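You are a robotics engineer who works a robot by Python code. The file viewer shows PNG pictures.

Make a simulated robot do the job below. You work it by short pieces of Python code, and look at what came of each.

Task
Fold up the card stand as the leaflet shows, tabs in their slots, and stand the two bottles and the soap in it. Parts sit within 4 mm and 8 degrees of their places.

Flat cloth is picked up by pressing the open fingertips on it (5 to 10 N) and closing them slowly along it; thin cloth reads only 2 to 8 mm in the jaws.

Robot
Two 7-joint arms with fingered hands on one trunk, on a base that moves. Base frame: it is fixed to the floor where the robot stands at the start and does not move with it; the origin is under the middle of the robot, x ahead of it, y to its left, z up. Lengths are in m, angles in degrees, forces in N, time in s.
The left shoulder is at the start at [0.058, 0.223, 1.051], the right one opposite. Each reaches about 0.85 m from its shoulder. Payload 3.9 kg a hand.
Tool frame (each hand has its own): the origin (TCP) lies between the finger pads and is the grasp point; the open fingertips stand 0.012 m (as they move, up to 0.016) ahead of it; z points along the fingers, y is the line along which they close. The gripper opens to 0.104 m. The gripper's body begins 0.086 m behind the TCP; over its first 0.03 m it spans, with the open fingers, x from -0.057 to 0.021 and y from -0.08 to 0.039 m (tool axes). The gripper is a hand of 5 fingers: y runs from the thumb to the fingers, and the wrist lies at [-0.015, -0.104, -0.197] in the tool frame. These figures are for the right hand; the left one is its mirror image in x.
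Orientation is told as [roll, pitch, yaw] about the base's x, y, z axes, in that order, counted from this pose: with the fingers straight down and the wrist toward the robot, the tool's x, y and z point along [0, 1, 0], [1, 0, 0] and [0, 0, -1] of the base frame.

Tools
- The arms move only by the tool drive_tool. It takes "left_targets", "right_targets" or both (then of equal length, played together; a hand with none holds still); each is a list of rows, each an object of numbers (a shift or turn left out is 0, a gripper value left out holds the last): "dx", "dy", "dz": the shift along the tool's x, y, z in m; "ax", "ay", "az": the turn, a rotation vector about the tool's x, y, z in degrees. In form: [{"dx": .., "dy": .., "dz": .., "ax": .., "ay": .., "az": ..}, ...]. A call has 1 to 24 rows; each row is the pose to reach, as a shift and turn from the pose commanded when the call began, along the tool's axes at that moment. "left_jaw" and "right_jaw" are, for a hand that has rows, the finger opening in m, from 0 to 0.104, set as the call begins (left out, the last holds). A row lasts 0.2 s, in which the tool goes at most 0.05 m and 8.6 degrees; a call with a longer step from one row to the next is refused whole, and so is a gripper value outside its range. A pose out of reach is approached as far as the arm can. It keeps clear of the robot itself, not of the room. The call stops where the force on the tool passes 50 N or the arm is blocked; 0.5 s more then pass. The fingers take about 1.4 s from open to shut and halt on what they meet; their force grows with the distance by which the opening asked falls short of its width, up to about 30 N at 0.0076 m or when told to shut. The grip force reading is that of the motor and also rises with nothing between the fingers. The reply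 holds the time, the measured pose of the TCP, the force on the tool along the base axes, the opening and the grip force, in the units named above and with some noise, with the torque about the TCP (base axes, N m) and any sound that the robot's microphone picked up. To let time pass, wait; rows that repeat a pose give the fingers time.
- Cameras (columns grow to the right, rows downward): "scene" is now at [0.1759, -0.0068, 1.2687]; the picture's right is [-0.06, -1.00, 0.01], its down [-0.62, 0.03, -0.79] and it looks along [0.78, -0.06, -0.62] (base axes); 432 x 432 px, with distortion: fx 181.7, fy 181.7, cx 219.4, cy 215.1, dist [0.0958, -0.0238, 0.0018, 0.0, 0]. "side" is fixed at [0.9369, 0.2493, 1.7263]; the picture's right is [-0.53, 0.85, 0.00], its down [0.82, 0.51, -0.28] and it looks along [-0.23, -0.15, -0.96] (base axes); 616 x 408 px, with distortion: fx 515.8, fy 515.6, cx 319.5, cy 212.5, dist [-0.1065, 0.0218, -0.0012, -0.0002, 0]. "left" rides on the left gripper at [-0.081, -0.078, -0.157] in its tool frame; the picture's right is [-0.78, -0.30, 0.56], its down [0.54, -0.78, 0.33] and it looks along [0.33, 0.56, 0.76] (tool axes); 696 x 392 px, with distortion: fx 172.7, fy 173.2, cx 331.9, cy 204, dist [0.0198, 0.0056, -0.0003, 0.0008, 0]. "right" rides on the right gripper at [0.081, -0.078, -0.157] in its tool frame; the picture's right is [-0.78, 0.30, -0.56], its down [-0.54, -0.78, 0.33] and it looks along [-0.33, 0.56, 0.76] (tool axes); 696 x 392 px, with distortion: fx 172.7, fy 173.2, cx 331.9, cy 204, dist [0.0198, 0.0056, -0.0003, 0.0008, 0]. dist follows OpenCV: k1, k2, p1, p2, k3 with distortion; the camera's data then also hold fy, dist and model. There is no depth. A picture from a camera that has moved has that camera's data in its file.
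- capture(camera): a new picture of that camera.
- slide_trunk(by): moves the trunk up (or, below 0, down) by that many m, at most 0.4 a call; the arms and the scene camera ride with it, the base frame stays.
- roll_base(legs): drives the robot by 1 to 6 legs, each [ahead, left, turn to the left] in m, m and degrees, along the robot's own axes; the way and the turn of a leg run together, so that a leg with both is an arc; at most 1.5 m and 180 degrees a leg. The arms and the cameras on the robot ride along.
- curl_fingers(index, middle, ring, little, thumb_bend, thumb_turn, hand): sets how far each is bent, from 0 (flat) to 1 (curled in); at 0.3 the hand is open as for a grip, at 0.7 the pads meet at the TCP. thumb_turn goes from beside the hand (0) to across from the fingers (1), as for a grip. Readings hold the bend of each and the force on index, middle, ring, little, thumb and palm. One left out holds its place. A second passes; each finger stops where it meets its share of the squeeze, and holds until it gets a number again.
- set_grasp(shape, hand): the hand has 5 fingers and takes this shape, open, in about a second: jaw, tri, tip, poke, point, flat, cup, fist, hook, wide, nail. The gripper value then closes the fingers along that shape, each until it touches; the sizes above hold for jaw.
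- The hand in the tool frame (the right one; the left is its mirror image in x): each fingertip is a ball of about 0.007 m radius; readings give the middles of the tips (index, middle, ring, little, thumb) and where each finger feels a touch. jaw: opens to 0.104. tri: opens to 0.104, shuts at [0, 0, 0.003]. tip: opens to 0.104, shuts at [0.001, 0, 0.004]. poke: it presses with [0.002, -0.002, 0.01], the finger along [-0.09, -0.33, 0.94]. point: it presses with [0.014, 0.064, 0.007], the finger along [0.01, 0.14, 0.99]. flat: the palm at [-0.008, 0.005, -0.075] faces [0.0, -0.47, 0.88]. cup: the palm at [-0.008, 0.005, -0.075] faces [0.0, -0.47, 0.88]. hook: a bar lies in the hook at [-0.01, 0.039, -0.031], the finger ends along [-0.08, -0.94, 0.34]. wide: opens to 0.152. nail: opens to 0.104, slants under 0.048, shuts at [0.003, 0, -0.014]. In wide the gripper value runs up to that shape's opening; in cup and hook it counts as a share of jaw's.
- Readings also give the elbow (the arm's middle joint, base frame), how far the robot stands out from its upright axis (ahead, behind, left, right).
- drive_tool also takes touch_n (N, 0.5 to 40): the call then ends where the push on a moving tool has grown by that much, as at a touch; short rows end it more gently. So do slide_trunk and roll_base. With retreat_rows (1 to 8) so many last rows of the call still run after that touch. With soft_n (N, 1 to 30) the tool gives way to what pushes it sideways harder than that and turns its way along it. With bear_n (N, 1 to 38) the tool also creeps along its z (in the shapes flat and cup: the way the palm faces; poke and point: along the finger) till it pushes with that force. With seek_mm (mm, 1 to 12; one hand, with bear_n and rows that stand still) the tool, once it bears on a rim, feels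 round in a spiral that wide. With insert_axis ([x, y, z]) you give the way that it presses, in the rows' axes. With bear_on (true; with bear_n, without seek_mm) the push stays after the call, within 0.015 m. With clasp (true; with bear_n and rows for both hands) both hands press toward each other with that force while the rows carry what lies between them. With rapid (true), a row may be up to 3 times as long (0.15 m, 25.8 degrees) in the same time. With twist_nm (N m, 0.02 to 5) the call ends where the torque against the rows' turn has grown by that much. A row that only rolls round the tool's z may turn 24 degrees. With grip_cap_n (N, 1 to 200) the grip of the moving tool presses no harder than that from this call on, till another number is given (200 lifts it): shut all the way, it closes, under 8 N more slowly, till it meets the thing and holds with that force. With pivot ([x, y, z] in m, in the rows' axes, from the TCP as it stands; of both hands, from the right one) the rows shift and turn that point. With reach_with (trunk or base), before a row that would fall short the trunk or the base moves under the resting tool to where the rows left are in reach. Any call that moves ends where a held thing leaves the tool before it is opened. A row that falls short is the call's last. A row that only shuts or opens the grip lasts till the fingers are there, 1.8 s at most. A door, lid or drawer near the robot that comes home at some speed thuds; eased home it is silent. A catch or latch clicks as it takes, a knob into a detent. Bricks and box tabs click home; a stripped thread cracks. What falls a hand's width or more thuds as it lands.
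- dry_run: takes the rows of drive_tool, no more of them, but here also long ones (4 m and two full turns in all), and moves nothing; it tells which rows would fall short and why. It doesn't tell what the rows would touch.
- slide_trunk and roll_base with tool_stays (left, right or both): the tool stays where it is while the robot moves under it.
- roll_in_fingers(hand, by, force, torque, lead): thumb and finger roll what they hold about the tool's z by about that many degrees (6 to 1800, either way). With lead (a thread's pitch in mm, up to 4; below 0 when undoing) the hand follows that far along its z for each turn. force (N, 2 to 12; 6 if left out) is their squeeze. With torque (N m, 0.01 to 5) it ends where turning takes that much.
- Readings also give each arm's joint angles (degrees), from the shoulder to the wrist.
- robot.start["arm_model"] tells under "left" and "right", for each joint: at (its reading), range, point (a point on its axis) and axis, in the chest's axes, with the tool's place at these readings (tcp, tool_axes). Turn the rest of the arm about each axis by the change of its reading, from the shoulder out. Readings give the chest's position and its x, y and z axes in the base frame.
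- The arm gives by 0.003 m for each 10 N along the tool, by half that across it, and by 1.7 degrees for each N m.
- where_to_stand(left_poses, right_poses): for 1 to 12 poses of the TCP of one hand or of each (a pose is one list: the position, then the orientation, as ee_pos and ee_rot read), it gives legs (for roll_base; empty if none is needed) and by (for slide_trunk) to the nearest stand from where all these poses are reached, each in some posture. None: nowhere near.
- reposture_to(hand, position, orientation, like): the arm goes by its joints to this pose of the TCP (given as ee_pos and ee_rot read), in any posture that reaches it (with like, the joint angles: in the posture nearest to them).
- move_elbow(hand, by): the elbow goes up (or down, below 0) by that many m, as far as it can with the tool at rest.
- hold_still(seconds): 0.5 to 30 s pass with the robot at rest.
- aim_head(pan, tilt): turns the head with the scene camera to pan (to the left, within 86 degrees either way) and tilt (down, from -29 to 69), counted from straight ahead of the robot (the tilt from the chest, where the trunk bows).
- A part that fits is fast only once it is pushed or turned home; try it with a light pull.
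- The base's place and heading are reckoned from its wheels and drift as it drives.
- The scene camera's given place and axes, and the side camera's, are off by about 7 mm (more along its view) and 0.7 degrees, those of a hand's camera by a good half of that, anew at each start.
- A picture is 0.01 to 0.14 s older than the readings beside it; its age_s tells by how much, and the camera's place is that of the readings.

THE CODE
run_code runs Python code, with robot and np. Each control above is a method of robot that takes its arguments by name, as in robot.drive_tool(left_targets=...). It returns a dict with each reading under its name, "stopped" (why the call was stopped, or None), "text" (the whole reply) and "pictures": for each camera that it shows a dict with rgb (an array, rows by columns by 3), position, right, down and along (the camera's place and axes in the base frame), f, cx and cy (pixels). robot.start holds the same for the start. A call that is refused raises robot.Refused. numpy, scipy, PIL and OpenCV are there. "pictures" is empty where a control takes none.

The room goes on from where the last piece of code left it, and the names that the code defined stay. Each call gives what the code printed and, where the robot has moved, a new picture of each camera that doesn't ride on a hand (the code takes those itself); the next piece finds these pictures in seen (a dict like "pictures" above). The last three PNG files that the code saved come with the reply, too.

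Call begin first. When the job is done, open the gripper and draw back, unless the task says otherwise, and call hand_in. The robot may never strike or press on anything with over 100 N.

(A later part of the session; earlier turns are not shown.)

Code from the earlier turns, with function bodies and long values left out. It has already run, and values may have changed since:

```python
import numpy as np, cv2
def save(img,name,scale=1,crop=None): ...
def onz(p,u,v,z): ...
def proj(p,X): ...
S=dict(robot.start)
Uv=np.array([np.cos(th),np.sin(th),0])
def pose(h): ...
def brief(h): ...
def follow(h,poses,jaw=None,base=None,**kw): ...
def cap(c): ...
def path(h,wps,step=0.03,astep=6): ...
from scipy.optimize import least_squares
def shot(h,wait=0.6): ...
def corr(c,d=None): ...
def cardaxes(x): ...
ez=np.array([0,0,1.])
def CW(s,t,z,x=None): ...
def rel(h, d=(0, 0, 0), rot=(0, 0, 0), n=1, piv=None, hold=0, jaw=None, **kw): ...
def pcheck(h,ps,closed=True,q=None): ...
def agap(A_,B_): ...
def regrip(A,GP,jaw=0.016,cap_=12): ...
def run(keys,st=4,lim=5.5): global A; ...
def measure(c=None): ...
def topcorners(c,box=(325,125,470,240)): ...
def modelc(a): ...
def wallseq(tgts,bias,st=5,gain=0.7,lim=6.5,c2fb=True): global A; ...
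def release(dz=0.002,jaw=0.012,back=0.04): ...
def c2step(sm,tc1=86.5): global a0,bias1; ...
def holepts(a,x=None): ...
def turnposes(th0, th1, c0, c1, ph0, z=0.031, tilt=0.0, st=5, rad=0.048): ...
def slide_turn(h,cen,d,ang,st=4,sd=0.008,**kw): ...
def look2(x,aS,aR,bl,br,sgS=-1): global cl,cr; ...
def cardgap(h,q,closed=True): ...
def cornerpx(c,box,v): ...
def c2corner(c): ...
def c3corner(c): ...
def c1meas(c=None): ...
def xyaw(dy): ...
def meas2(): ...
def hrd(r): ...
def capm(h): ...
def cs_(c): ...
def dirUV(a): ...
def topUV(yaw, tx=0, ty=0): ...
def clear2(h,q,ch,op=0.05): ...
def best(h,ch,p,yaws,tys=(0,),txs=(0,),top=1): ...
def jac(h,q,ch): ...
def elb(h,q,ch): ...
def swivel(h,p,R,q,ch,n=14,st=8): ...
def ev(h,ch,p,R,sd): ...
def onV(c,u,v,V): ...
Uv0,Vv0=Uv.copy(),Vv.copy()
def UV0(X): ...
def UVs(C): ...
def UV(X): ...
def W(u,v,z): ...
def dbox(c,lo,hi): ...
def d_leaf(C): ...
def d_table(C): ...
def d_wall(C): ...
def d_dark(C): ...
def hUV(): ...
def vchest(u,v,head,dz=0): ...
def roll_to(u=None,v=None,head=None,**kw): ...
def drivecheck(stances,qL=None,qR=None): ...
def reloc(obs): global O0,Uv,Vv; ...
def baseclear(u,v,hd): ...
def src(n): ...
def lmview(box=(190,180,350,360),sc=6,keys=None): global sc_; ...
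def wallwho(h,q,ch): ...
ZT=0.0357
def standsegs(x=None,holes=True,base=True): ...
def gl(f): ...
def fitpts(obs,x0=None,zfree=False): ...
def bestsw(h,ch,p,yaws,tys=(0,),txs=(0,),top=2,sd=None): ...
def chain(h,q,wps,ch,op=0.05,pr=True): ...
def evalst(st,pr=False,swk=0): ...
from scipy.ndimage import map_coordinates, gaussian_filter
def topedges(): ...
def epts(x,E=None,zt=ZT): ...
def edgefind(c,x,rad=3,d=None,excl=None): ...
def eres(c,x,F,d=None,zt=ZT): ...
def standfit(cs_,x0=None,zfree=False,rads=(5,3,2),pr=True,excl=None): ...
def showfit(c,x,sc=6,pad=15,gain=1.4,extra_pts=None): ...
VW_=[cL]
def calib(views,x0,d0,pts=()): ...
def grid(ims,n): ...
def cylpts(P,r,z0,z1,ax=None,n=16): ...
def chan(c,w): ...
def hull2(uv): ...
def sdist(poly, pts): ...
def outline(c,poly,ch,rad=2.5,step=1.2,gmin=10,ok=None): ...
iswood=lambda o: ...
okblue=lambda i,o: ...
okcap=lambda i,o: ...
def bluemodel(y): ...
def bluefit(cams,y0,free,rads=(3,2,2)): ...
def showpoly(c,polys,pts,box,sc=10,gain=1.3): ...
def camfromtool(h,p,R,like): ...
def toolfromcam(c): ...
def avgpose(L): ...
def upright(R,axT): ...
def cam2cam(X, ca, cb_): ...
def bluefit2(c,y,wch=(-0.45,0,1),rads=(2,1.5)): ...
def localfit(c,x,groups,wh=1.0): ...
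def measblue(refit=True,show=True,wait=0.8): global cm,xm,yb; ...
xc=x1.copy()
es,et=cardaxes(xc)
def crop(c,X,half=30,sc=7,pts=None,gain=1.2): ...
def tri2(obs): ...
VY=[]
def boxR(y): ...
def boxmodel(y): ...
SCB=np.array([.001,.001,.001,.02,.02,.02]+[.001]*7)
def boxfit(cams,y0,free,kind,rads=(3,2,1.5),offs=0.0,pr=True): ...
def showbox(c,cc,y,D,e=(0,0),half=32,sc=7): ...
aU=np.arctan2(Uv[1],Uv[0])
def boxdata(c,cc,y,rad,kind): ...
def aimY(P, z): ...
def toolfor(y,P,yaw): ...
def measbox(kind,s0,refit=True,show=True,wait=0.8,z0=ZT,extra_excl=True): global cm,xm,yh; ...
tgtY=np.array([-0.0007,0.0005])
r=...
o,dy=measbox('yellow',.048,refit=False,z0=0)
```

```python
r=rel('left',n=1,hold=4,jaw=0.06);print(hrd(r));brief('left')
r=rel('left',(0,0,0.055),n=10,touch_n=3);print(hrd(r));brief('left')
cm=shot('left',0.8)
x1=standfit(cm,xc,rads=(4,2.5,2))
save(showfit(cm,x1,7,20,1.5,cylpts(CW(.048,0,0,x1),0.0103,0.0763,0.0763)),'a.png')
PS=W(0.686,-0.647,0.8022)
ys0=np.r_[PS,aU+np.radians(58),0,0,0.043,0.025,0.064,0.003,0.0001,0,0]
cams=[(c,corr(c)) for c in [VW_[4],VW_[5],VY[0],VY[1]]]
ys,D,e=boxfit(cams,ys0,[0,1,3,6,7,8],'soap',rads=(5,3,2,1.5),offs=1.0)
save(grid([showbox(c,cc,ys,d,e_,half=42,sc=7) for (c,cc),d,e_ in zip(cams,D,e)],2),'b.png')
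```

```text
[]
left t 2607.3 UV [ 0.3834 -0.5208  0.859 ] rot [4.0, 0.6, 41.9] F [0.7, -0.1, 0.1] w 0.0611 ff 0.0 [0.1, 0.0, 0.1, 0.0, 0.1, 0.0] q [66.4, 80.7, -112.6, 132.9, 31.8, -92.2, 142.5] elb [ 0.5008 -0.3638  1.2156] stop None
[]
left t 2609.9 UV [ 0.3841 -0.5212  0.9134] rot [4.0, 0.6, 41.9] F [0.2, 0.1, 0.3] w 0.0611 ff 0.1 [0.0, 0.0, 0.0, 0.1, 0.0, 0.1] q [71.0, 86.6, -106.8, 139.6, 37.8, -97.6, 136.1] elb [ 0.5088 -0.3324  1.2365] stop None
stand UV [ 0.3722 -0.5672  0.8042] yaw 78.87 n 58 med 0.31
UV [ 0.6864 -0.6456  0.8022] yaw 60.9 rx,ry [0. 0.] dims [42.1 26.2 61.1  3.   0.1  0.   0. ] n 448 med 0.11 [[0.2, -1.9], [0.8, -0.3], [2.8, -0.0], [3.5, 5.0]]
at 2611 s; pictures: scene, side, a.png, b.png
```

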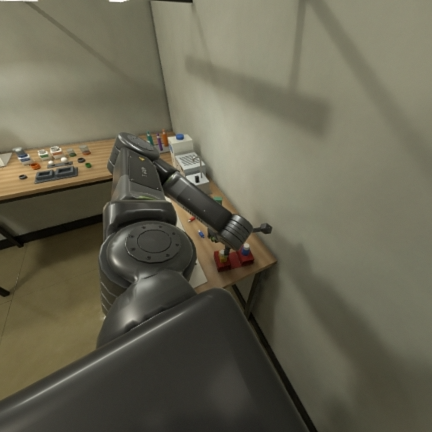

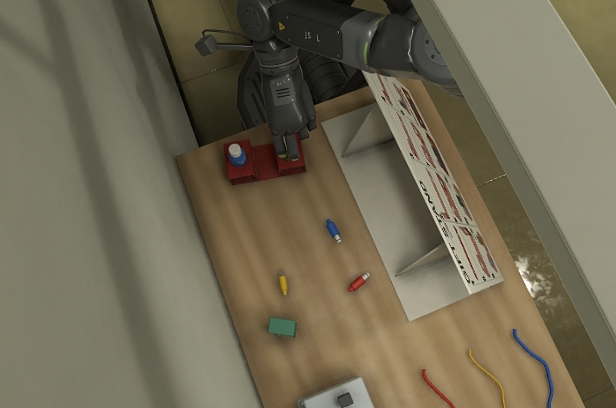

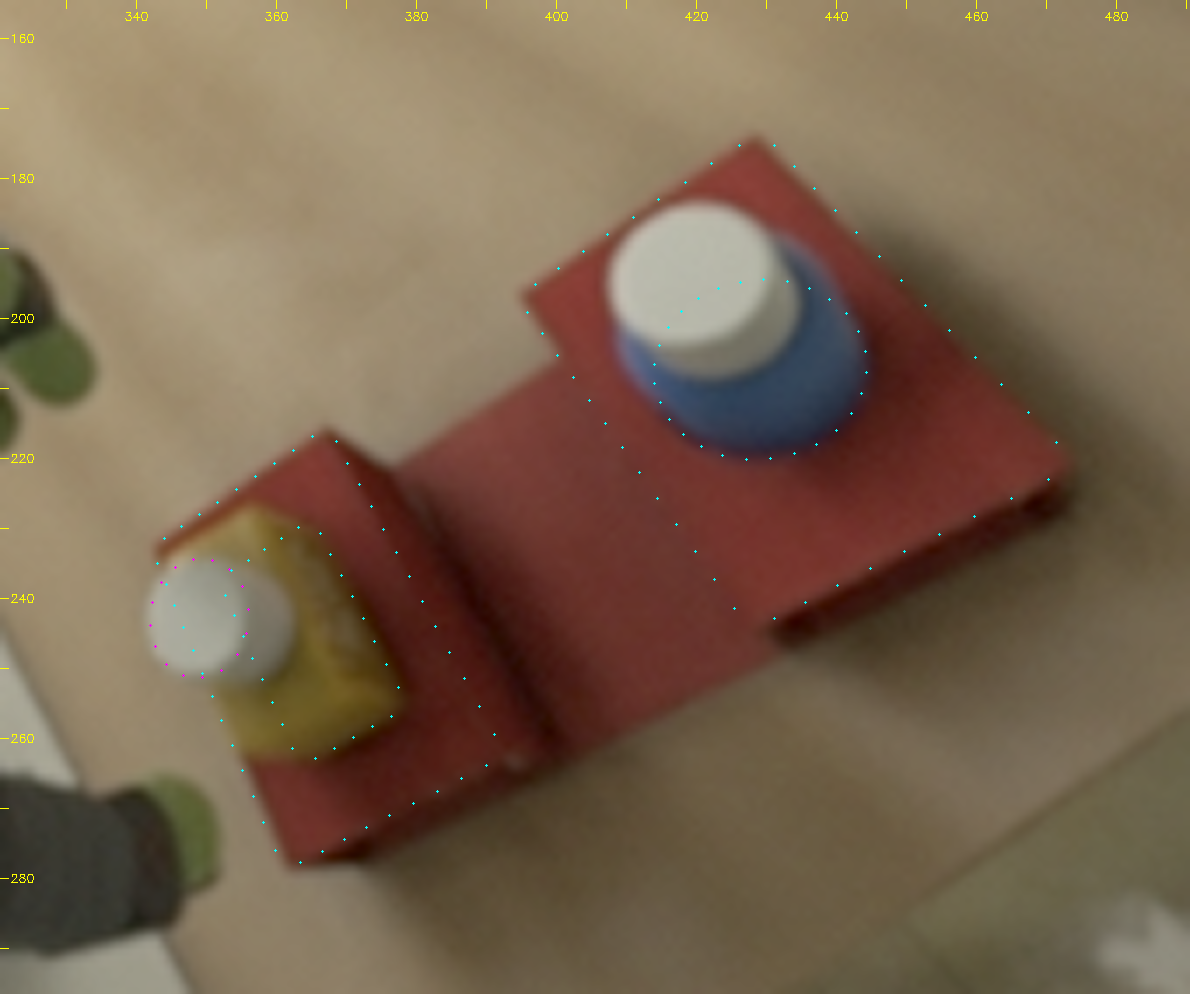

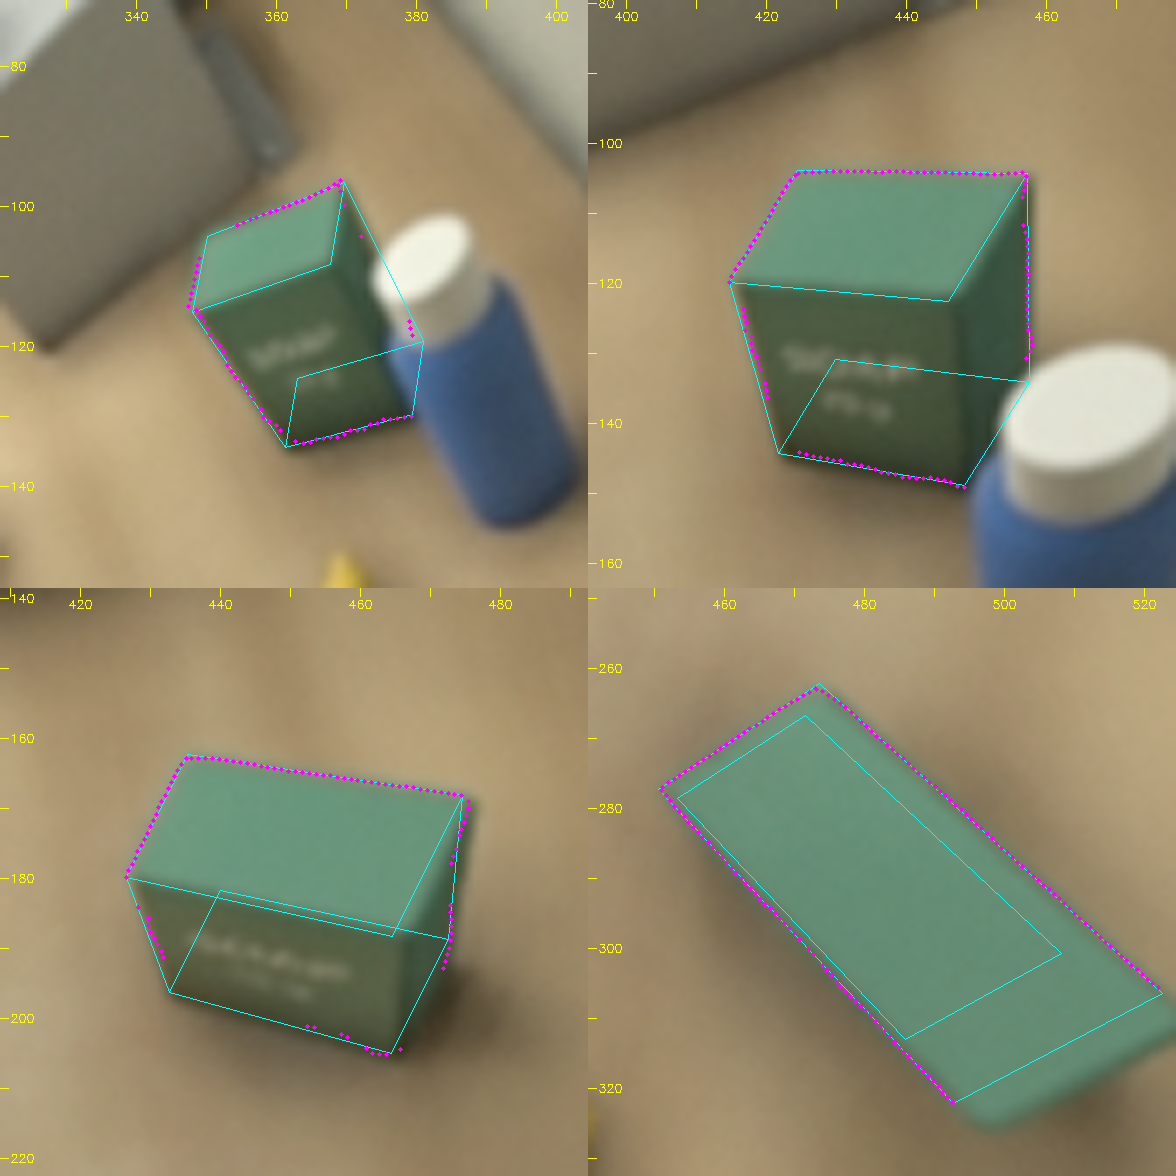

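```python
xc=x1.copy();es,et=cardaxes(xc)
cc=corr(VY[1])
for z in (0.862,0.864,0.866):
    A_=[onz(cc,*uv,z) for uv in [(451,277),(473.5,262.3),(499,326.5)]];print(z,np.linalg.norm(A_[1]-A_[0]).round(4),np.linalg.norm(A_[2]-A_[0]).round(4),UV((A_[1]+A_[2])/2).round(4))
ys0=np.r_[(A_[1]+A_[2])/2,aU+np.radians(60),0,0,0.045,0.026,0.063,0.003,0.0001,0,0];ys0[2]=0.8022
y_,D,_=boxfit([cams[3]],ys0,[0,1,3,6,7],'soap',rads=(4,3,2,1.5))
ys,D,e=boxfit(cams,y_,[0,1,3,6,7,8],'soap',rads=(4,3,2,1.5),offs=1.0)
save(grid([showbox(c,cc,ys,d,e_,half=48,sc=6) for (c,cc),d,e_ in zip(cams,D,e)],2),'b.png')
# side camera, static
yss=np.r_[0.676*Uv0-0.655*Vv0+0.801*ez,np.arctan2(Uv0[1],Uv0[0])+np.radians(60),0,0,0.044,0.026,0.063,0.003,0.0001,0,0]
sdn=cap('side');sdn['hand']='scene';y_,D,_=boxfit([(sdn,corr(sdn))],yss,[0,1,3,6,7],'soap',rads=(3,2,1.5));print(UV0(y_[:3]))
save(showbox(sdn,corr(sdn),y_,D[0],half=22,sc=14),'a.png')
```

```text
0.862 0.0253 0.0446 [ 0.6831 -0.6507  0.862 ]
0.864 0.025 0.0442 [ 0.6831 -0.6506  0.864 ]
0.866 0.0248 0.0438 [ 0.6831 -0.6504  0.866 ]
UV [ 0.6827 -0.6501  0.8022] yaw 61.2 rx,ry [0. 0.] dims [43.7 25.7 63.   3.   0.1  0.   0. ] n 205 med 0.08 
UV [ 0.6826 -0.6503  0.8022] yaw 61.2 rx,ry [0. 0.] dims [44.  25.9 60.9  3.   0.1  0.   0. ] n 460 med 0.11 [[-1.6, -1.7], [-1.3, -1.3], [-1.1, -1.6], [0.0, -0.1]]
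UV [ 0.6783 -0.6581  0.801 ] yaw 60.5 rx,ry [0. 0.] dims [40.6 23.  63.   3.   0.1  0.   0. ] n 87 med 0.04 
[ 0.6738 -0.6551  0.801 ]
at 2611 s; pictures: b.png, a.png
```

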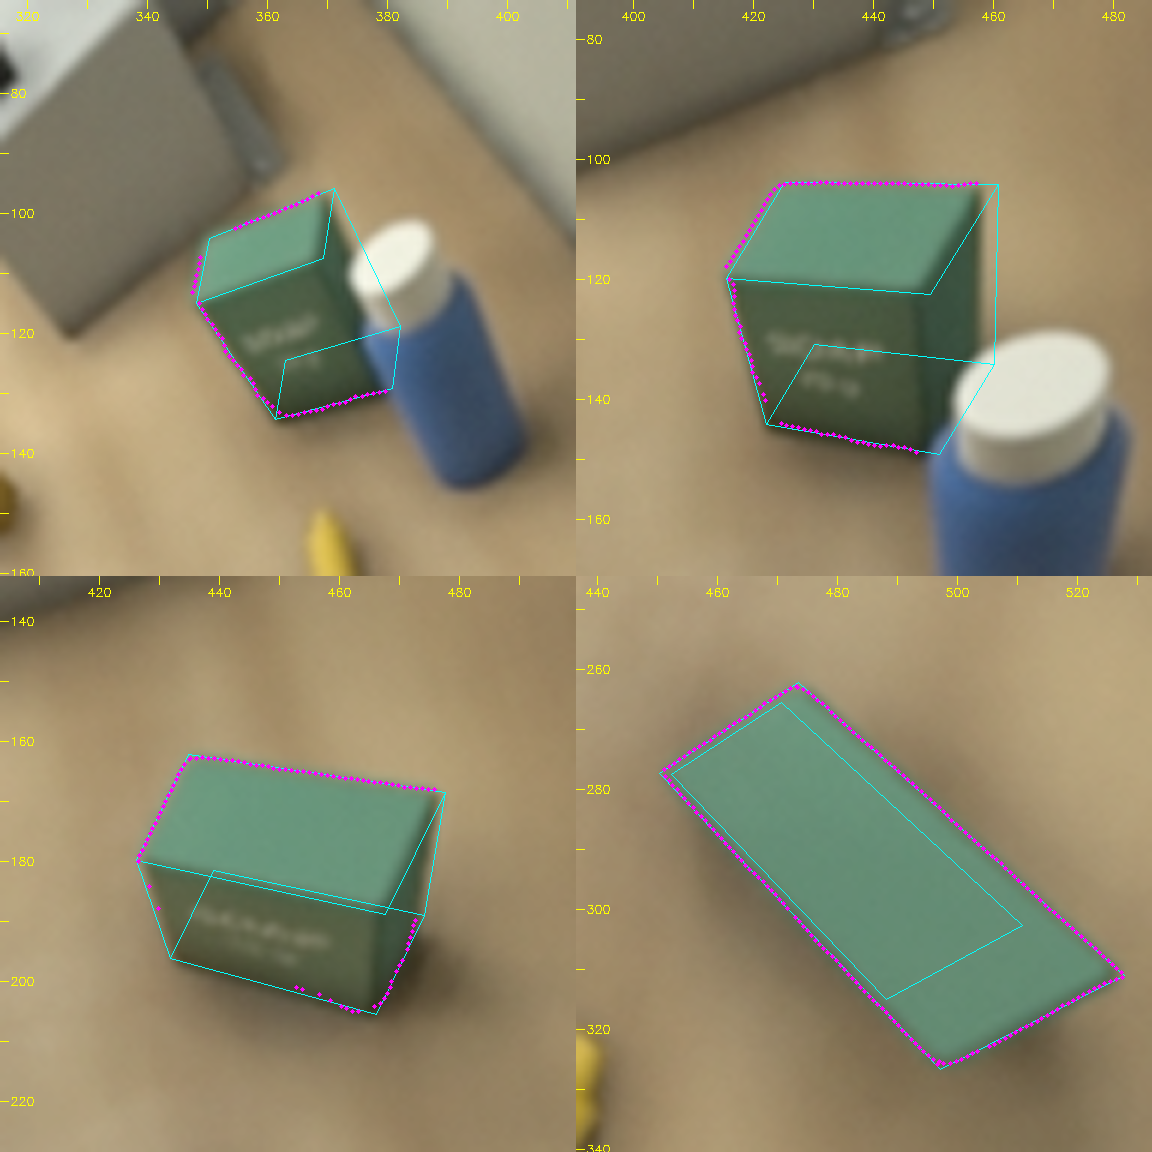

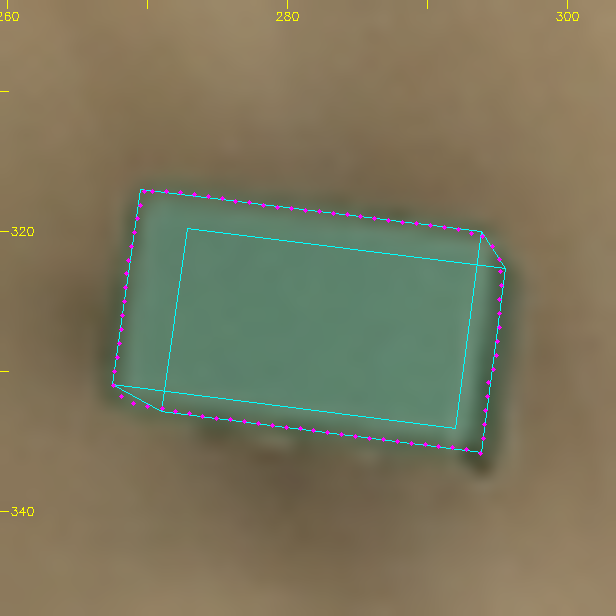

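```python
ys=ys.copy();ys[:3]=W(0.684,-0.648,0.8022);ys[6:9]=0.0425,0.025,0.063
RS=topUV(-29,0,-3);pS=W(0.684,-0.648,0.859)
qn=np.array(S['left_joint angles']);pA,RA=pose('left');tM=CW(0,0,0);yawS=np.degrees(xc[3]-aU)
wp=[(pA+0.008*ez+0.02*Uv,RA),(W(0.48,-0.55,0.94),topUV(-12,0,2)),(W(0.60,-0.61,0.92),topUV(-22,0,-3)),(pS+0.045*ez,RS),(pS,RS),(pS+0.06*ez,RS),(W(0.48,-0.585,0.92),topUV(yawS-90,0,-3)),(tM+0.11*ez,topUV(yawS-90,0,-3)),(tM+0.057*ez,topUV(yawS-90,0,-3))]
_=chain('left',qn,wp,None,op=0.045)
```

```text
[ 0.403 -0.521  0.923] 0.0 [  72.   91. -106.  138.   38.  -95.  131.] [0.054 0.109 0.108 0.219] elb [ 0.51 -0.31  1.24]
[ 0.48 -0.55  0.94] 0.0 [  76.   98. -102.  128.   41.  -85.  117.] [0.06  0.115 0.084 0.244] elb [ 0.51 -0.27  1.25]
[ 0.6  -0.61  0.92] 0.0001 [  76.   97. -102.  101.   44.  -56.   94.] [0.065 0.107 0.056 0.313] elb [ 0.51 -0.28  1.25]
[ 0.684 -0.648  0.904] 0.0001 [  75.   88. -103.   75.   59.  -39.   71.] [0.065 0.053 0.032 0.314] elb [ 0.51 -0.32  1.24]
[ 0.684 -0.648  0.859] 0.0 [  70.   84. -107.   70.   57.  -32.   77.] [0.053 0.046 0.032 0.311] elb [ 0.51 -0.35  1.23]
[ 0.684 -0.648  0.919] 0.0 [  77.   90. -102.   76.   60.  -41.   69.] [0.061 0.048 0.032 0.313] elb [ 0.51 -0.32  1.24]
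[ 0.48  -0.585  0.92 ] 0.0 [  76.   93. -104.  123.   38.  -80.  122.] [0.064 0.082 0.035 0.308] elb [ 0.51 -0.3   1.24]
[ 0.372 -0.567  0.914] 0.0 [  73.   81. -107.  136.   37.  -96.  142.] [0.061 0.101 0.066 0.208] elb [ 0.5  -0.36  1.22]
[ 0.372 -0.567  0.861] 0.0 [  67.   76. -111.  130.   31.  -91.  147.] [0.038 0.048 0.079 0.208] elb [ 0.5  -0.38  1.21]
at 2611 s; pictures: none, as the robot has not moved
```

```python
follow('left',path('left',wp[:3],step=0.015,astep=4),jaw=0.048)
cs1=shot('left',0.8)
follow('left',path('left',wp[3:4],step=0.012,astep=3),touch_n=5)
cs2=shot('left',0.8);brief('left')
cams=[(c,corr(c)) for c in (cs1,cs2)]
ya,D,e=boxfit(cams,ys,[0,1,3,6,7,8],'soap',rads=(5,3,2,1.5),offs=1.0)
save(np.hstack([showbox(c,cc,ya,d,e_,half=32,sc=10) for (c,cc),d,e_ in zip(cams,D,e)]),'a.png')
```

```text
left t 2620.5 UV [ 0.6835 -0.647   0.9052] rot [-3.3, -0.1, 25.8] F [-0.2, 0.2, 0.1] w 0.0468 ff 0.1 [0.0, 0.1, 0.1, 0.1, 0.0, 0.0] q [69.9, 89.6, -97.4, 76.7, 58.6, -39.8, 71.1] elb [ 0.5067 -0.3192  1.2372] stop None
UV [ 0.6848 -0.648   0.8022] yaw 60.7 rx,ry [0. 0.] dims [40.2 23.1 67.6  3.   0.1  0.   0. ] n 177 med 0.16 [[0.1, 0.1], [1.7, -0.2]]
at 2621 s; pictures: scene, side, a.png
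```

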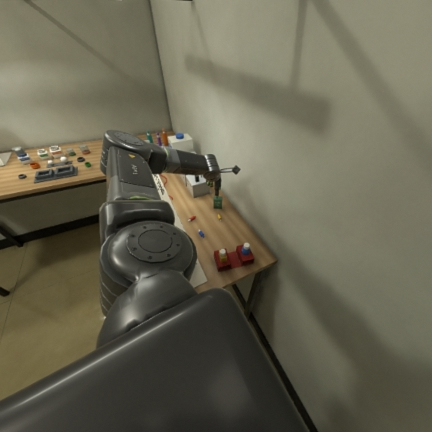

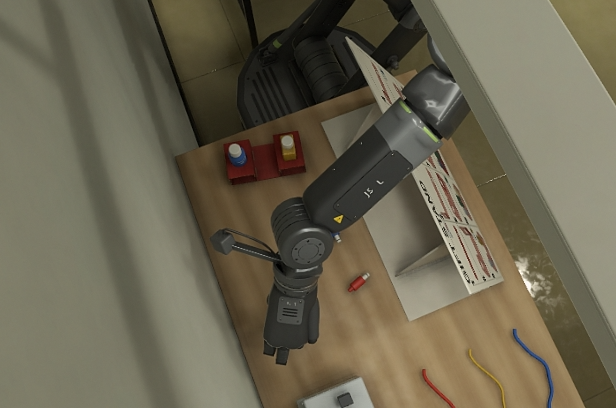

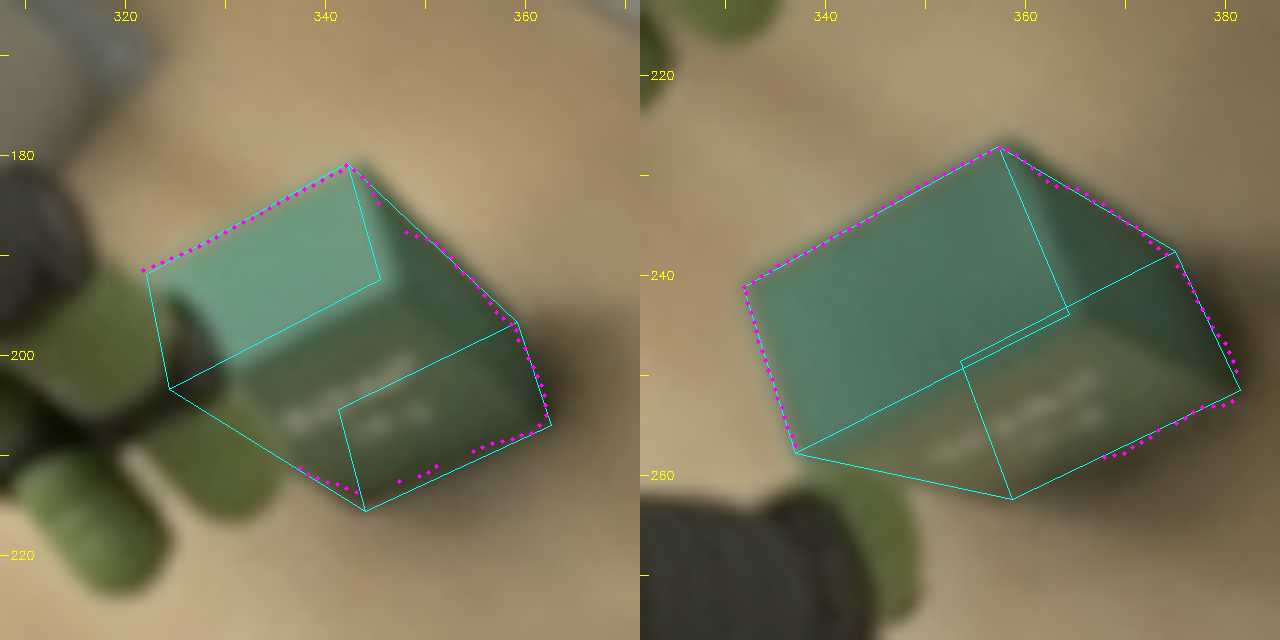

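```python
def cornerfit(obs,y0,free):
    y=y0.copy();cl_=[]
    for c,_,_ in obs:
        if not any(c is k for k in cl_):cl_.append(c)
    def res(z):
        yy=y.copy();yy[free]=z[:len(free)];B_,_=boxmodel(yy);e=z[len(free):].reshape(-1,2)
        return np.concatenate([proj(corr(c),B_[i])[0]+e[[c is k for k in cl_].index(True)]-uv for c,i,uv in obs]+[e.ravel()*0.4])
    o=least_squares(res,np.r_[y[free],np.zeros(2*len(cl_))],x_scale=np.r_[SCB[free],np.ones(2*len(cl_))]);y[free]=o.x[:len(free)];print(UV(y[:3]).round(4),np.degrees(y[3]-aU).round(1),(y[6:9]*1000).round(1),o.fun.round(1));return y
# corner order: (+L,+W),(+L,-W),(-L,-W),(-L,+W); +L = away from the wall, +W = toward the robot
ob=[(cs1,5,(321.8,191.6)),(cs1,6,(343.7,180.7)),(cs1,7,(347.2,193.1)),(cs1,3,(362.8,207.3)),(cs1,2,(359.7,196.3)),(cs1,0,(344.3,215)),
    (cs2,5,(331.7,241)),(cs2,6,(358.7,226.3)),(cs2,7,(365.3,244.3)),(cs2,4,(337.2,258)),(cs2,3,(381.5,252.5)),(cs2,2,(375.5,237.5))]
yc=cornerfit(ob,ya,[0,1,3,6,7,8])
def chanlin(c,w,g=2.2):return gaussian_filter((255*(c['rgb']/255.)**g)@np.array(w,float),0.5)
_boxdata_old=boxdata
GAM=1.0
def boxdata(c,cc,y,rad,kind):
    if kind=='yellow':return _boxdata_old(c,cc,y,rad,kind)
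    B_,_=boxmodel(y);hB=hull2(proj(cc,B_));isg=lambda i:i[1]>i[0]+3
    d0=outline(c,hB,chanlin(c,(-1,0,0),GAM),rad,1.0,10,lambda i,o:isg(i) and iswood(o) and o[0]>i[0]+45)
    d1=outline(c,hB,chanlin(c,(-1,0.6,0),GAM),rad,1.0,6 if GAM>1 else 12,lambda i,o:isg(i) and o[0]>1.7*o[1])
    return np.vstack([d0,d1]),np.zeros((0,2))
for GAM in (2.2,1.0):
    for cset in (cams,[(c,corr(c)) for c in [VW_[4],VW_[5],VY[0]]]):
        yd_,D,e=boxfit(cset,yc,[0,1,3,6,7,8],'soap',rads=(3,2,1.5),offs=1.0)
yd_,D,e=boxfit(cams,yc,[0,1,3,6,7,8],'soap',rads=(3,2,1.5),offs=1.0)
save(np.hstack([showbox(c,cc,yd_,d,e_,half=32,sc=10) for (c,cc),d,e_ in zip(cams,D,e)]),'a.png')
```

```text
[ 0.6838 -0.6498  0.8022] 59.3 [41.5 24.  66. ] [ 0.8 -0.  -0.2 -0.1 -0.4 -0.2  0.4 -0.2  0.1 -0.  -0.6  0.5  0.1 -0.3 -0.3  0.6  0.2  0.2 -0.3  0.1  0.4 -0.5 -0.2 -0.1 -0.3  0.1  0.1  0.1]
UV [ 0.6829 -0.6498  0.8022] yaw 60.6 rx,ry [0. 0.] dims [42.4 26.4 66.5  3.   0.1  0.   0. ] n 146 med 0.06 [[-0.8, 0.4], [-0.0, 0.1]]
UV [ 0.6824 -0.649   0.8022] yaw 60.6 rx,ry [0. 0.] dims [42.4 24.7 66.2  3.   0.1  0.   0. ] n 276 med 0.12 [[-0.9, 0.1], [-1.3, 0.6], [0.0, -0.9]]
UV [ 0.6832 -0.6506  0.8022] yaw 60.4 rx,ry [0. 0.] dims [41.8 24.9 66.4  3.   0.1  0.   0. ] n 151 med 0.05 [[-1.1, 0.8], [-0.2, 0.5]]
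UV [ 0.6836 -0.6493  0.8022] yaw 60.5 rx,ry [0. 0.] dims [42.  24.2 65.3  3.   0.1  0.   0. ] n 281 med 0.1 [[-1.0, 0.2], [-1.5, 1.0], [-0.1, -0.3]]
UV [ 0.6832 -0.6506  0.8022] yaw 60.4 rx,ry [0. 0.] dims [41.8 24.9 66.4  3.   0.1  0.   0. ] n 151 med 0.05 [[-1.1, 0.8], [-0.2, 0.5]]
at 2621 s; pictures: a.png
```

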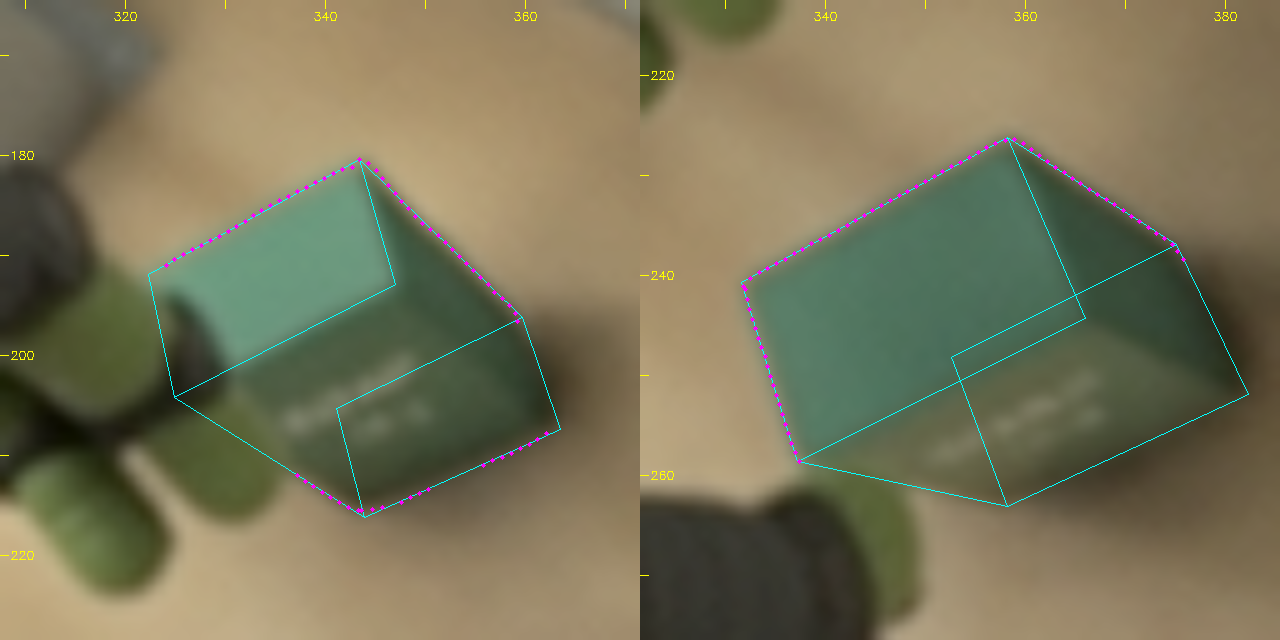

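```python
ys=yd_.copy();ys[6:9]=0.042,0.0245,0.066
y1,D,_=boxfit([cams[1]],ys,[0,1,3],'soap',rads=(2,1.5))
RS=topUV(60.4-90,0,-3);pS=np.array([y1[0],y1[1],0.856])-RS@np.array([0,-0.0015,0.004])
follow('left',path('left',[(pS+0.025*ez,RS),(pS,RS)],step=0.005,astep=2),touch_n=3)
for k in range(3):
    cs3=shot('left',0.8);y1,D,_=boxfit([(cs3,corr(cs3))],y1,[0,1,3],'soap',rads=(3,2,1.5));p,R=toolfromcam(cs3)
    o=R.T@(np.r_[y1[:2],0.856]-p);print('axis in tool',(o*1000).round(1));dlt=np.array([o[0],o[1]+0.0015,0])
    if np.abs(dlt[0])<0.0012 and abs(dlt[1])<0.0012 or k==2:break
    d=R@dlt;d[2]=0;rel('left',d,n=2,hold=2)
brief('left');print(clear2('left',S['left_joint angles'],None,0.048).round(3))
save(showbox(cs3,corr(cs3),y1,D[0],half=45,sc=10),'a.png')
```

```text
UV [ 0.6835 -0.65    0.8022] yaw 60.7 rx,ry [0. 0.] dims [42.  24.5 66.   3.   0.1  0.   0. ] n 75 med 0.05 
UV [ 0.6845 -0.65    0.8022] yaw 61.0 rx,ry [0. 0.] dims [42.  24.5 66.   3.   0.1  0.   0. ] n 78 med 0.06 
axis in tool [ 0.4 -0.1  4.7]
UV [ 0.6853 -0.6494  0.8022] yaw 60.9 rx,ry [0. 0.] dims [42.  24.5 66.   3.   0.1  0.   0. ] n 77 med 0.05 
axis in tool [ 0.1 -1.5  4.7]
left t 2625.7 UV [ 0.6858 -0.6503  0.8597] rot [-3.0, 0.1, 24.7] F [-0.4, -0.5, -1.2] w 0.0468 ff 0.1 [0.1, 0.1, 0.0, 0.0, 0.0, 0.1] q [64.5, 84.0, -100.7, 69.8, 57.8, -32.0, 75.0] elb [ 0.5036 -0.3473  1.2287] stop None
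[0.052 0.047 0.033 0.311]
at 2626 s; pictures: scene, side, a.png
```

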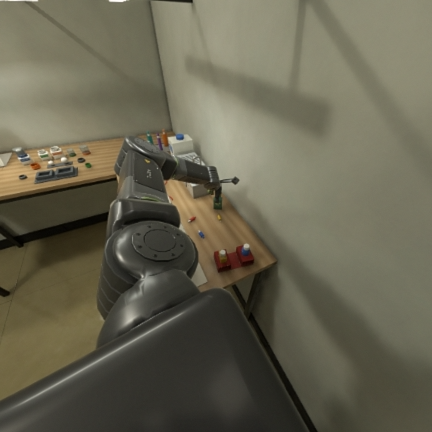

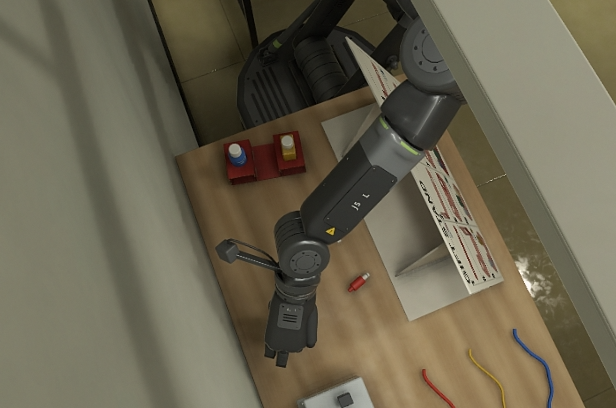

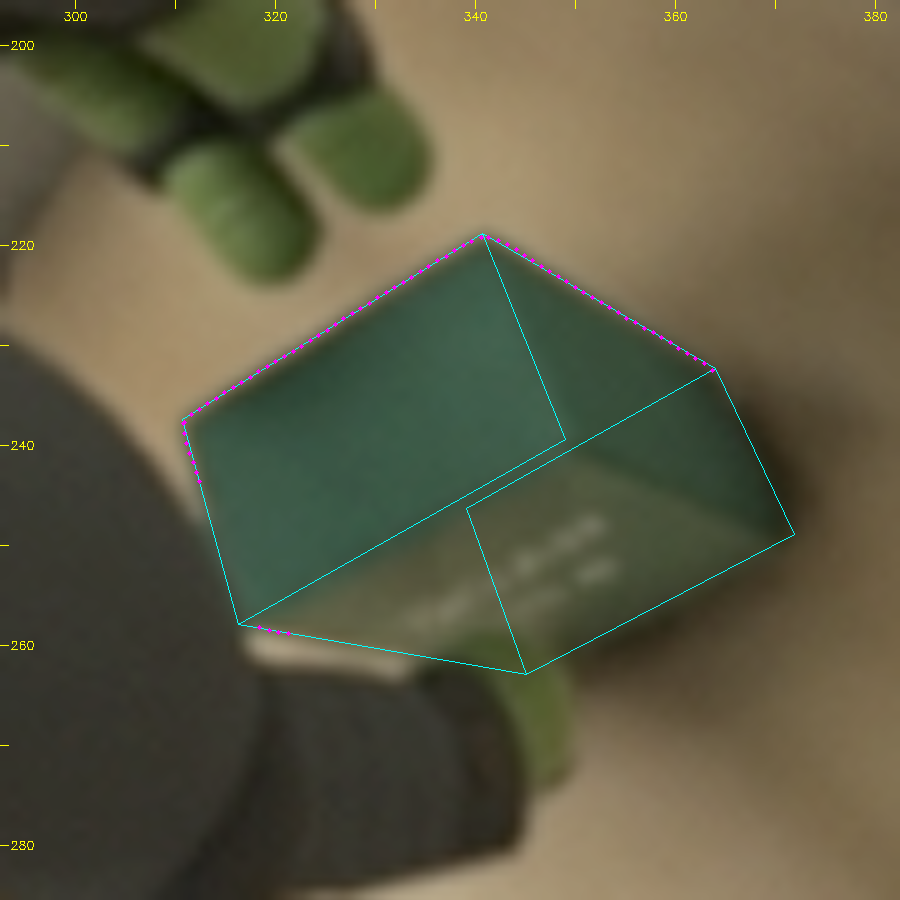

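```python
r=rel('left',n=1,hold=5,jaw=0.0,grip_cap_n=6);print(hrd(r))
cs4=shot('left',1.0);brief('left');print(np.round(S['left_fingertips'],4)[[0,1,4]])
TG=avgpose([toolfromcam(cs3),toolfromcam(cs4),cs3['tool'],cs4['tool']]);cg=corr(camfromtool('left',*TG,cs4))
yref,_,_=boxfit([(cs3,cg)],y1,[0,1,3],'soap')
r=rel('left',(0,0,0.03),n=6);print(hrd(r))
cs5=shot('left',1.0);brief('left');print(S['left_mean force'])
y5,D,_=boxfit([(cs5,cg)],yref,[0,1,3,4,5],'soap',rads=(3,2,1.5))
save(showbox(cs5,cg,y5,D[0],half=45,sc=10),'a.png')
```

```text
[]
left t 2629.3 UV [ 0.6859 -0.6514  0.8598] rot [-3.0, 0.1, 24.7] F [0.5, 1.0, -0.4] w 0.0189 ff 5.9 [3.1, 3.5, 0.1, 0.1, 6.7, 0.0] q [64.5, 83.9, -100.6, 69.6, 57.8, -32.0, 74.9] elb [ 0.5052 -0.3482  1.2268] stop None
[[-0.0086  0.0162  0.0049]
 [ 0.0084  0.0159  0.0041]
 [ 0.0001 -0.0215  0.003 ]]
UV [ 0.684  -0.6503  0.8022] yaw 60.7 rx,ry [0. 0.] dims [42.  24.5 66.   3.   0.1  0.   0. ] n 78 med 0.06 
[]
left t 2632.0 UV [ 0.6867 -0.6512  0.8898] rot [-3.0, 0.1, 24.7] F [-0.3, -0.9, -1.2] w 0.0189 ff 6.2 [3.0, 3.4, 0.1, 0.0, 6.4, 0.0] q [67.0, 87.0, -97.9, 73.2, 59.0, -36.4, 71.1] elb [ 0.5085 -0.3346  1.2322] stop None
[-0.17, 0.0, -0.97]
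UV [ 0.684  -0.6496  0.8022] yaw 61.0 rx,ry [-0.1  1.5] dims [42.  24.5 66.   3.   0.1  0.   0. ] n 63 med 0.04
at 2632 s; pictures: scene, side, a.png
```

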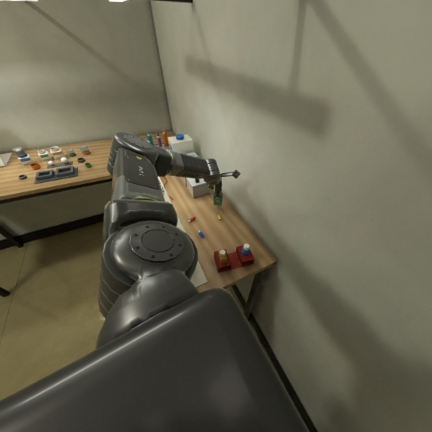

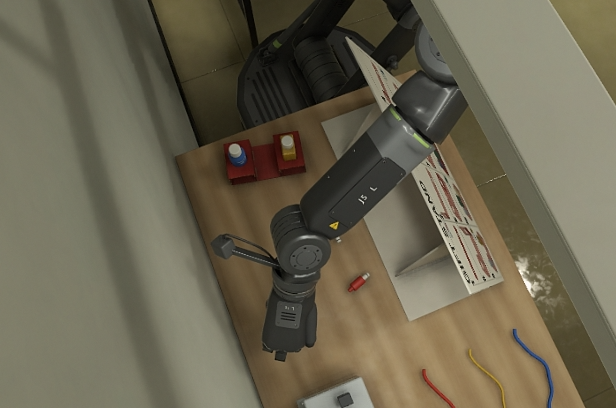

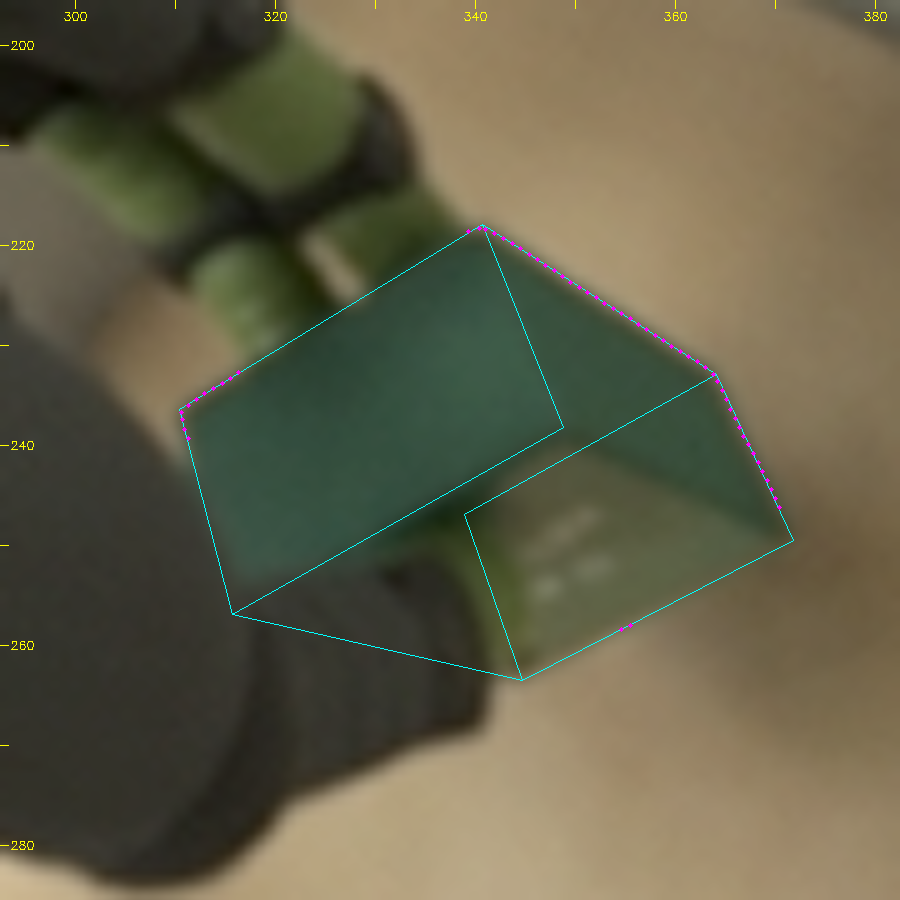

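```python
pA,RA=pose('left')
pI,RI=toolfor(y5,CW(0,0,ZT+0.014),xc[3])
ps=path('left',[(pA+0.025*ez,RA),(pI-0.09*et+0.005*ez,RI)],step=0.015,astep=3);Q=pcheck('left',ps)
follow('left',ps);cs6=shot('left',1.0);brief('left')
y6,D,_=boxfit([(cs6,cg)],y5,[0,1,3,4,5],'soap',rads=(3,2,1.5))
y7,D,_=boxfit([(cs6,cg)],y6,[0,1,3,4,5,6,7,8],'soap',rads=(2,1.5))
save(showbox(cs6,cg,y6,D[0],half=45,sc=10),'a.png')
```

```text
left 18 err 0.0 marg 18.2 clear [0.061 0.029 0.03  0.663 0.286] card 0.075 arm 0.316 q [ 68.  91. -99. 126.  35. -83. 127.]
left t 2637.1 UV [ 0.4614 -0.5833  0.917 ] rot [-3.2, -1.3, 42.9] F [-0.1, 0.4, -0.3] w 0.0204 ff 6.2 [3.6, 2.9, 0.0, 0.0, 6.8, 0.0] q [63.3, 91.1, -94.2, 126.1, 35.3, -83.1, 127.1] elb [ 0.508  -0.314   1.2473] stop None
UV [ 0.683  -0.6503  0.8022] yaw 59.3 rx,ry [-1.5  1.3] dims [42.  24.5 66.   3.   0.1  0.   0. ] n 66 med 0.04 
UV [ 0.6828 -0.6507  0.8022] yaw 59.7 rx,ry [-0.4  0.6] dims [41.1 24.5 68.   3.   0.1  0.   0. ] n 70 med 0.04
at 2637 s; pictures: scene, side, a.png
```

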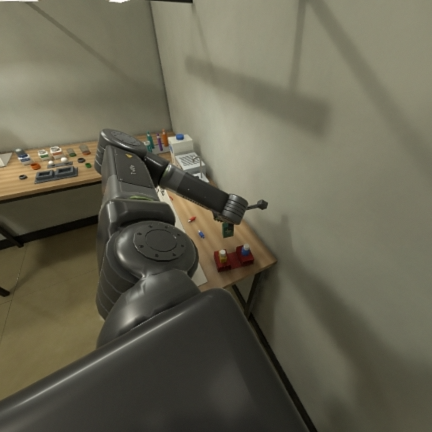

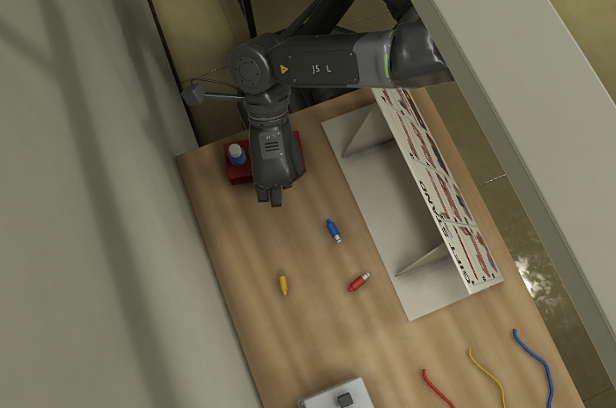

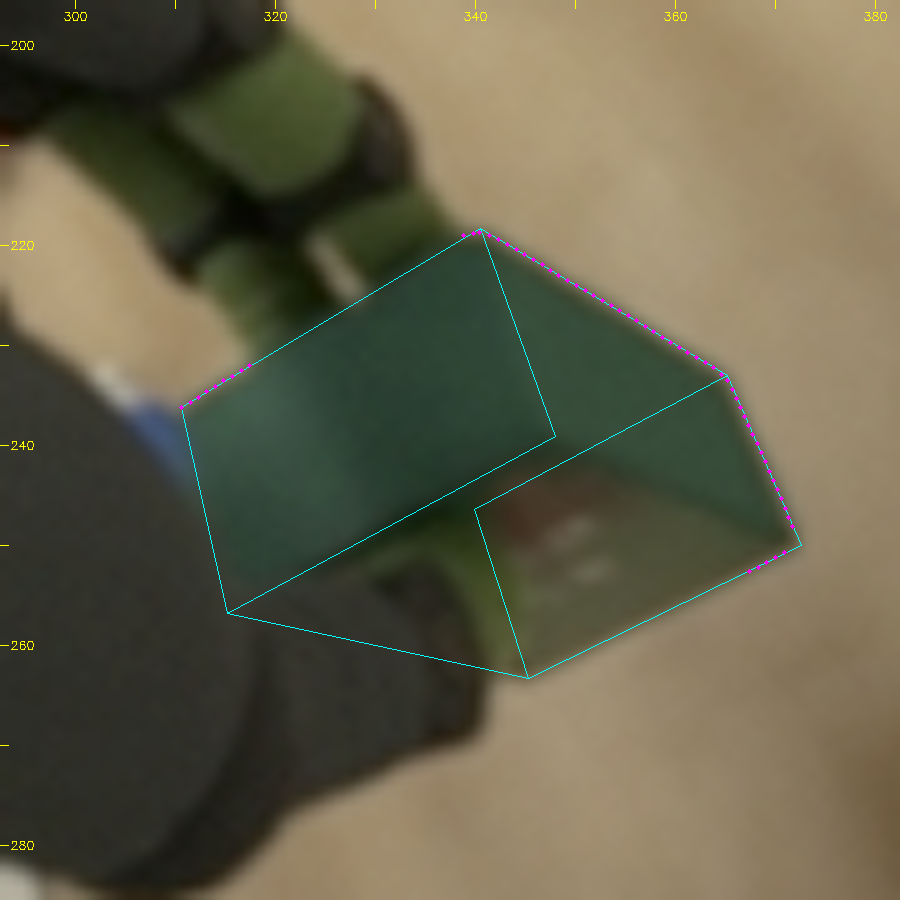

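```python
def boxdata(c,cc,y,rad,kind):
    if kind=='yellow':return _boxdata_old(c,cc,y,rad,kind)
    B_,_=boxmodel(y);hB=hull2(proj(cc,B_));isg=lambda i:i[1]>i[0]-10
    d0=outline(c,hB,chanlin(c,(-1,0,0),1),rad,1.0,10,lambda i,o:isg(i) and iswood(o) and o[0]>i[0]+40)
    d1=outline(c,hB,chanlin(c,(-1,0.6,0),1),rad,1.0,10,lambda i,o:isg(i) and o[0]>1.7*o[1])
    return np.vstack([d0,d1]),np.zeros((0,2))
y6,D,_=boxfit([(cs6,cg)],y5,[0,1,3,4,5],'soap',rads=(3,2,1.5))
save(showbox(cs6,cg,y6,D[0],half=45,sc=8),'b.png')
pI,RI=toolfor(y6,CW(0,0,ZT+0.014),xc[3])
ps=path('left',[(pI-0.06*et,RI),(pI,RI)],step=0.01,astep=2);Q=pcheck('left',ps)
follow('left',ps,touch_n=3);brief('left')
yh=y6.copy();o,dy=measbox('soap',0,refit=False)
```

```text
UV [ 0.6827 -0.6502  0.8022] yaw 59.8 rx,ry [-1.8  1.7] dims [42.  24.5 66.   3.   0.1  0.   0. ] n 97 med 0.05 
left 10 err 0.0002 marg 8.8 clear [0.056 0.097 0.066 0.651 0.203] card 0.055 arm 0.316 q [  62.   79.  -96.  135.   35. -100.  141.]
left t 2641.2 UV [ 0.3734 -0.5668  0.9102] rot [-2.2, -2.2, 43.8] F [-0.3, -0.2, -0.5] w 0.0201 ff 6.1 [3.6, 2.7, 0.0, 0.0, 6.4, 0.0] q [64.1, 79.3, -99.1, 135.5, 34.5, -99.9, 142.7] elb [ 0.4988 -0.3694  1.2151] stop None
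stand UV [ 0.3719 -0.5674  0.8042] yaw 79.23 n 35 med 0.09
foot-hole mm (s,t,z) [-0.1  1.  13.8] zfree [-0.2  1.2 14.6] dyaw -0.4 tilt s,t [0.1 0.1] ff [3.2, 3.1, 0.0, 0.0, 6.4, 0.0] F [0.23, 0.05, -0.49]
at 2642 s; pictures: scene, side, b.png, a.png
```

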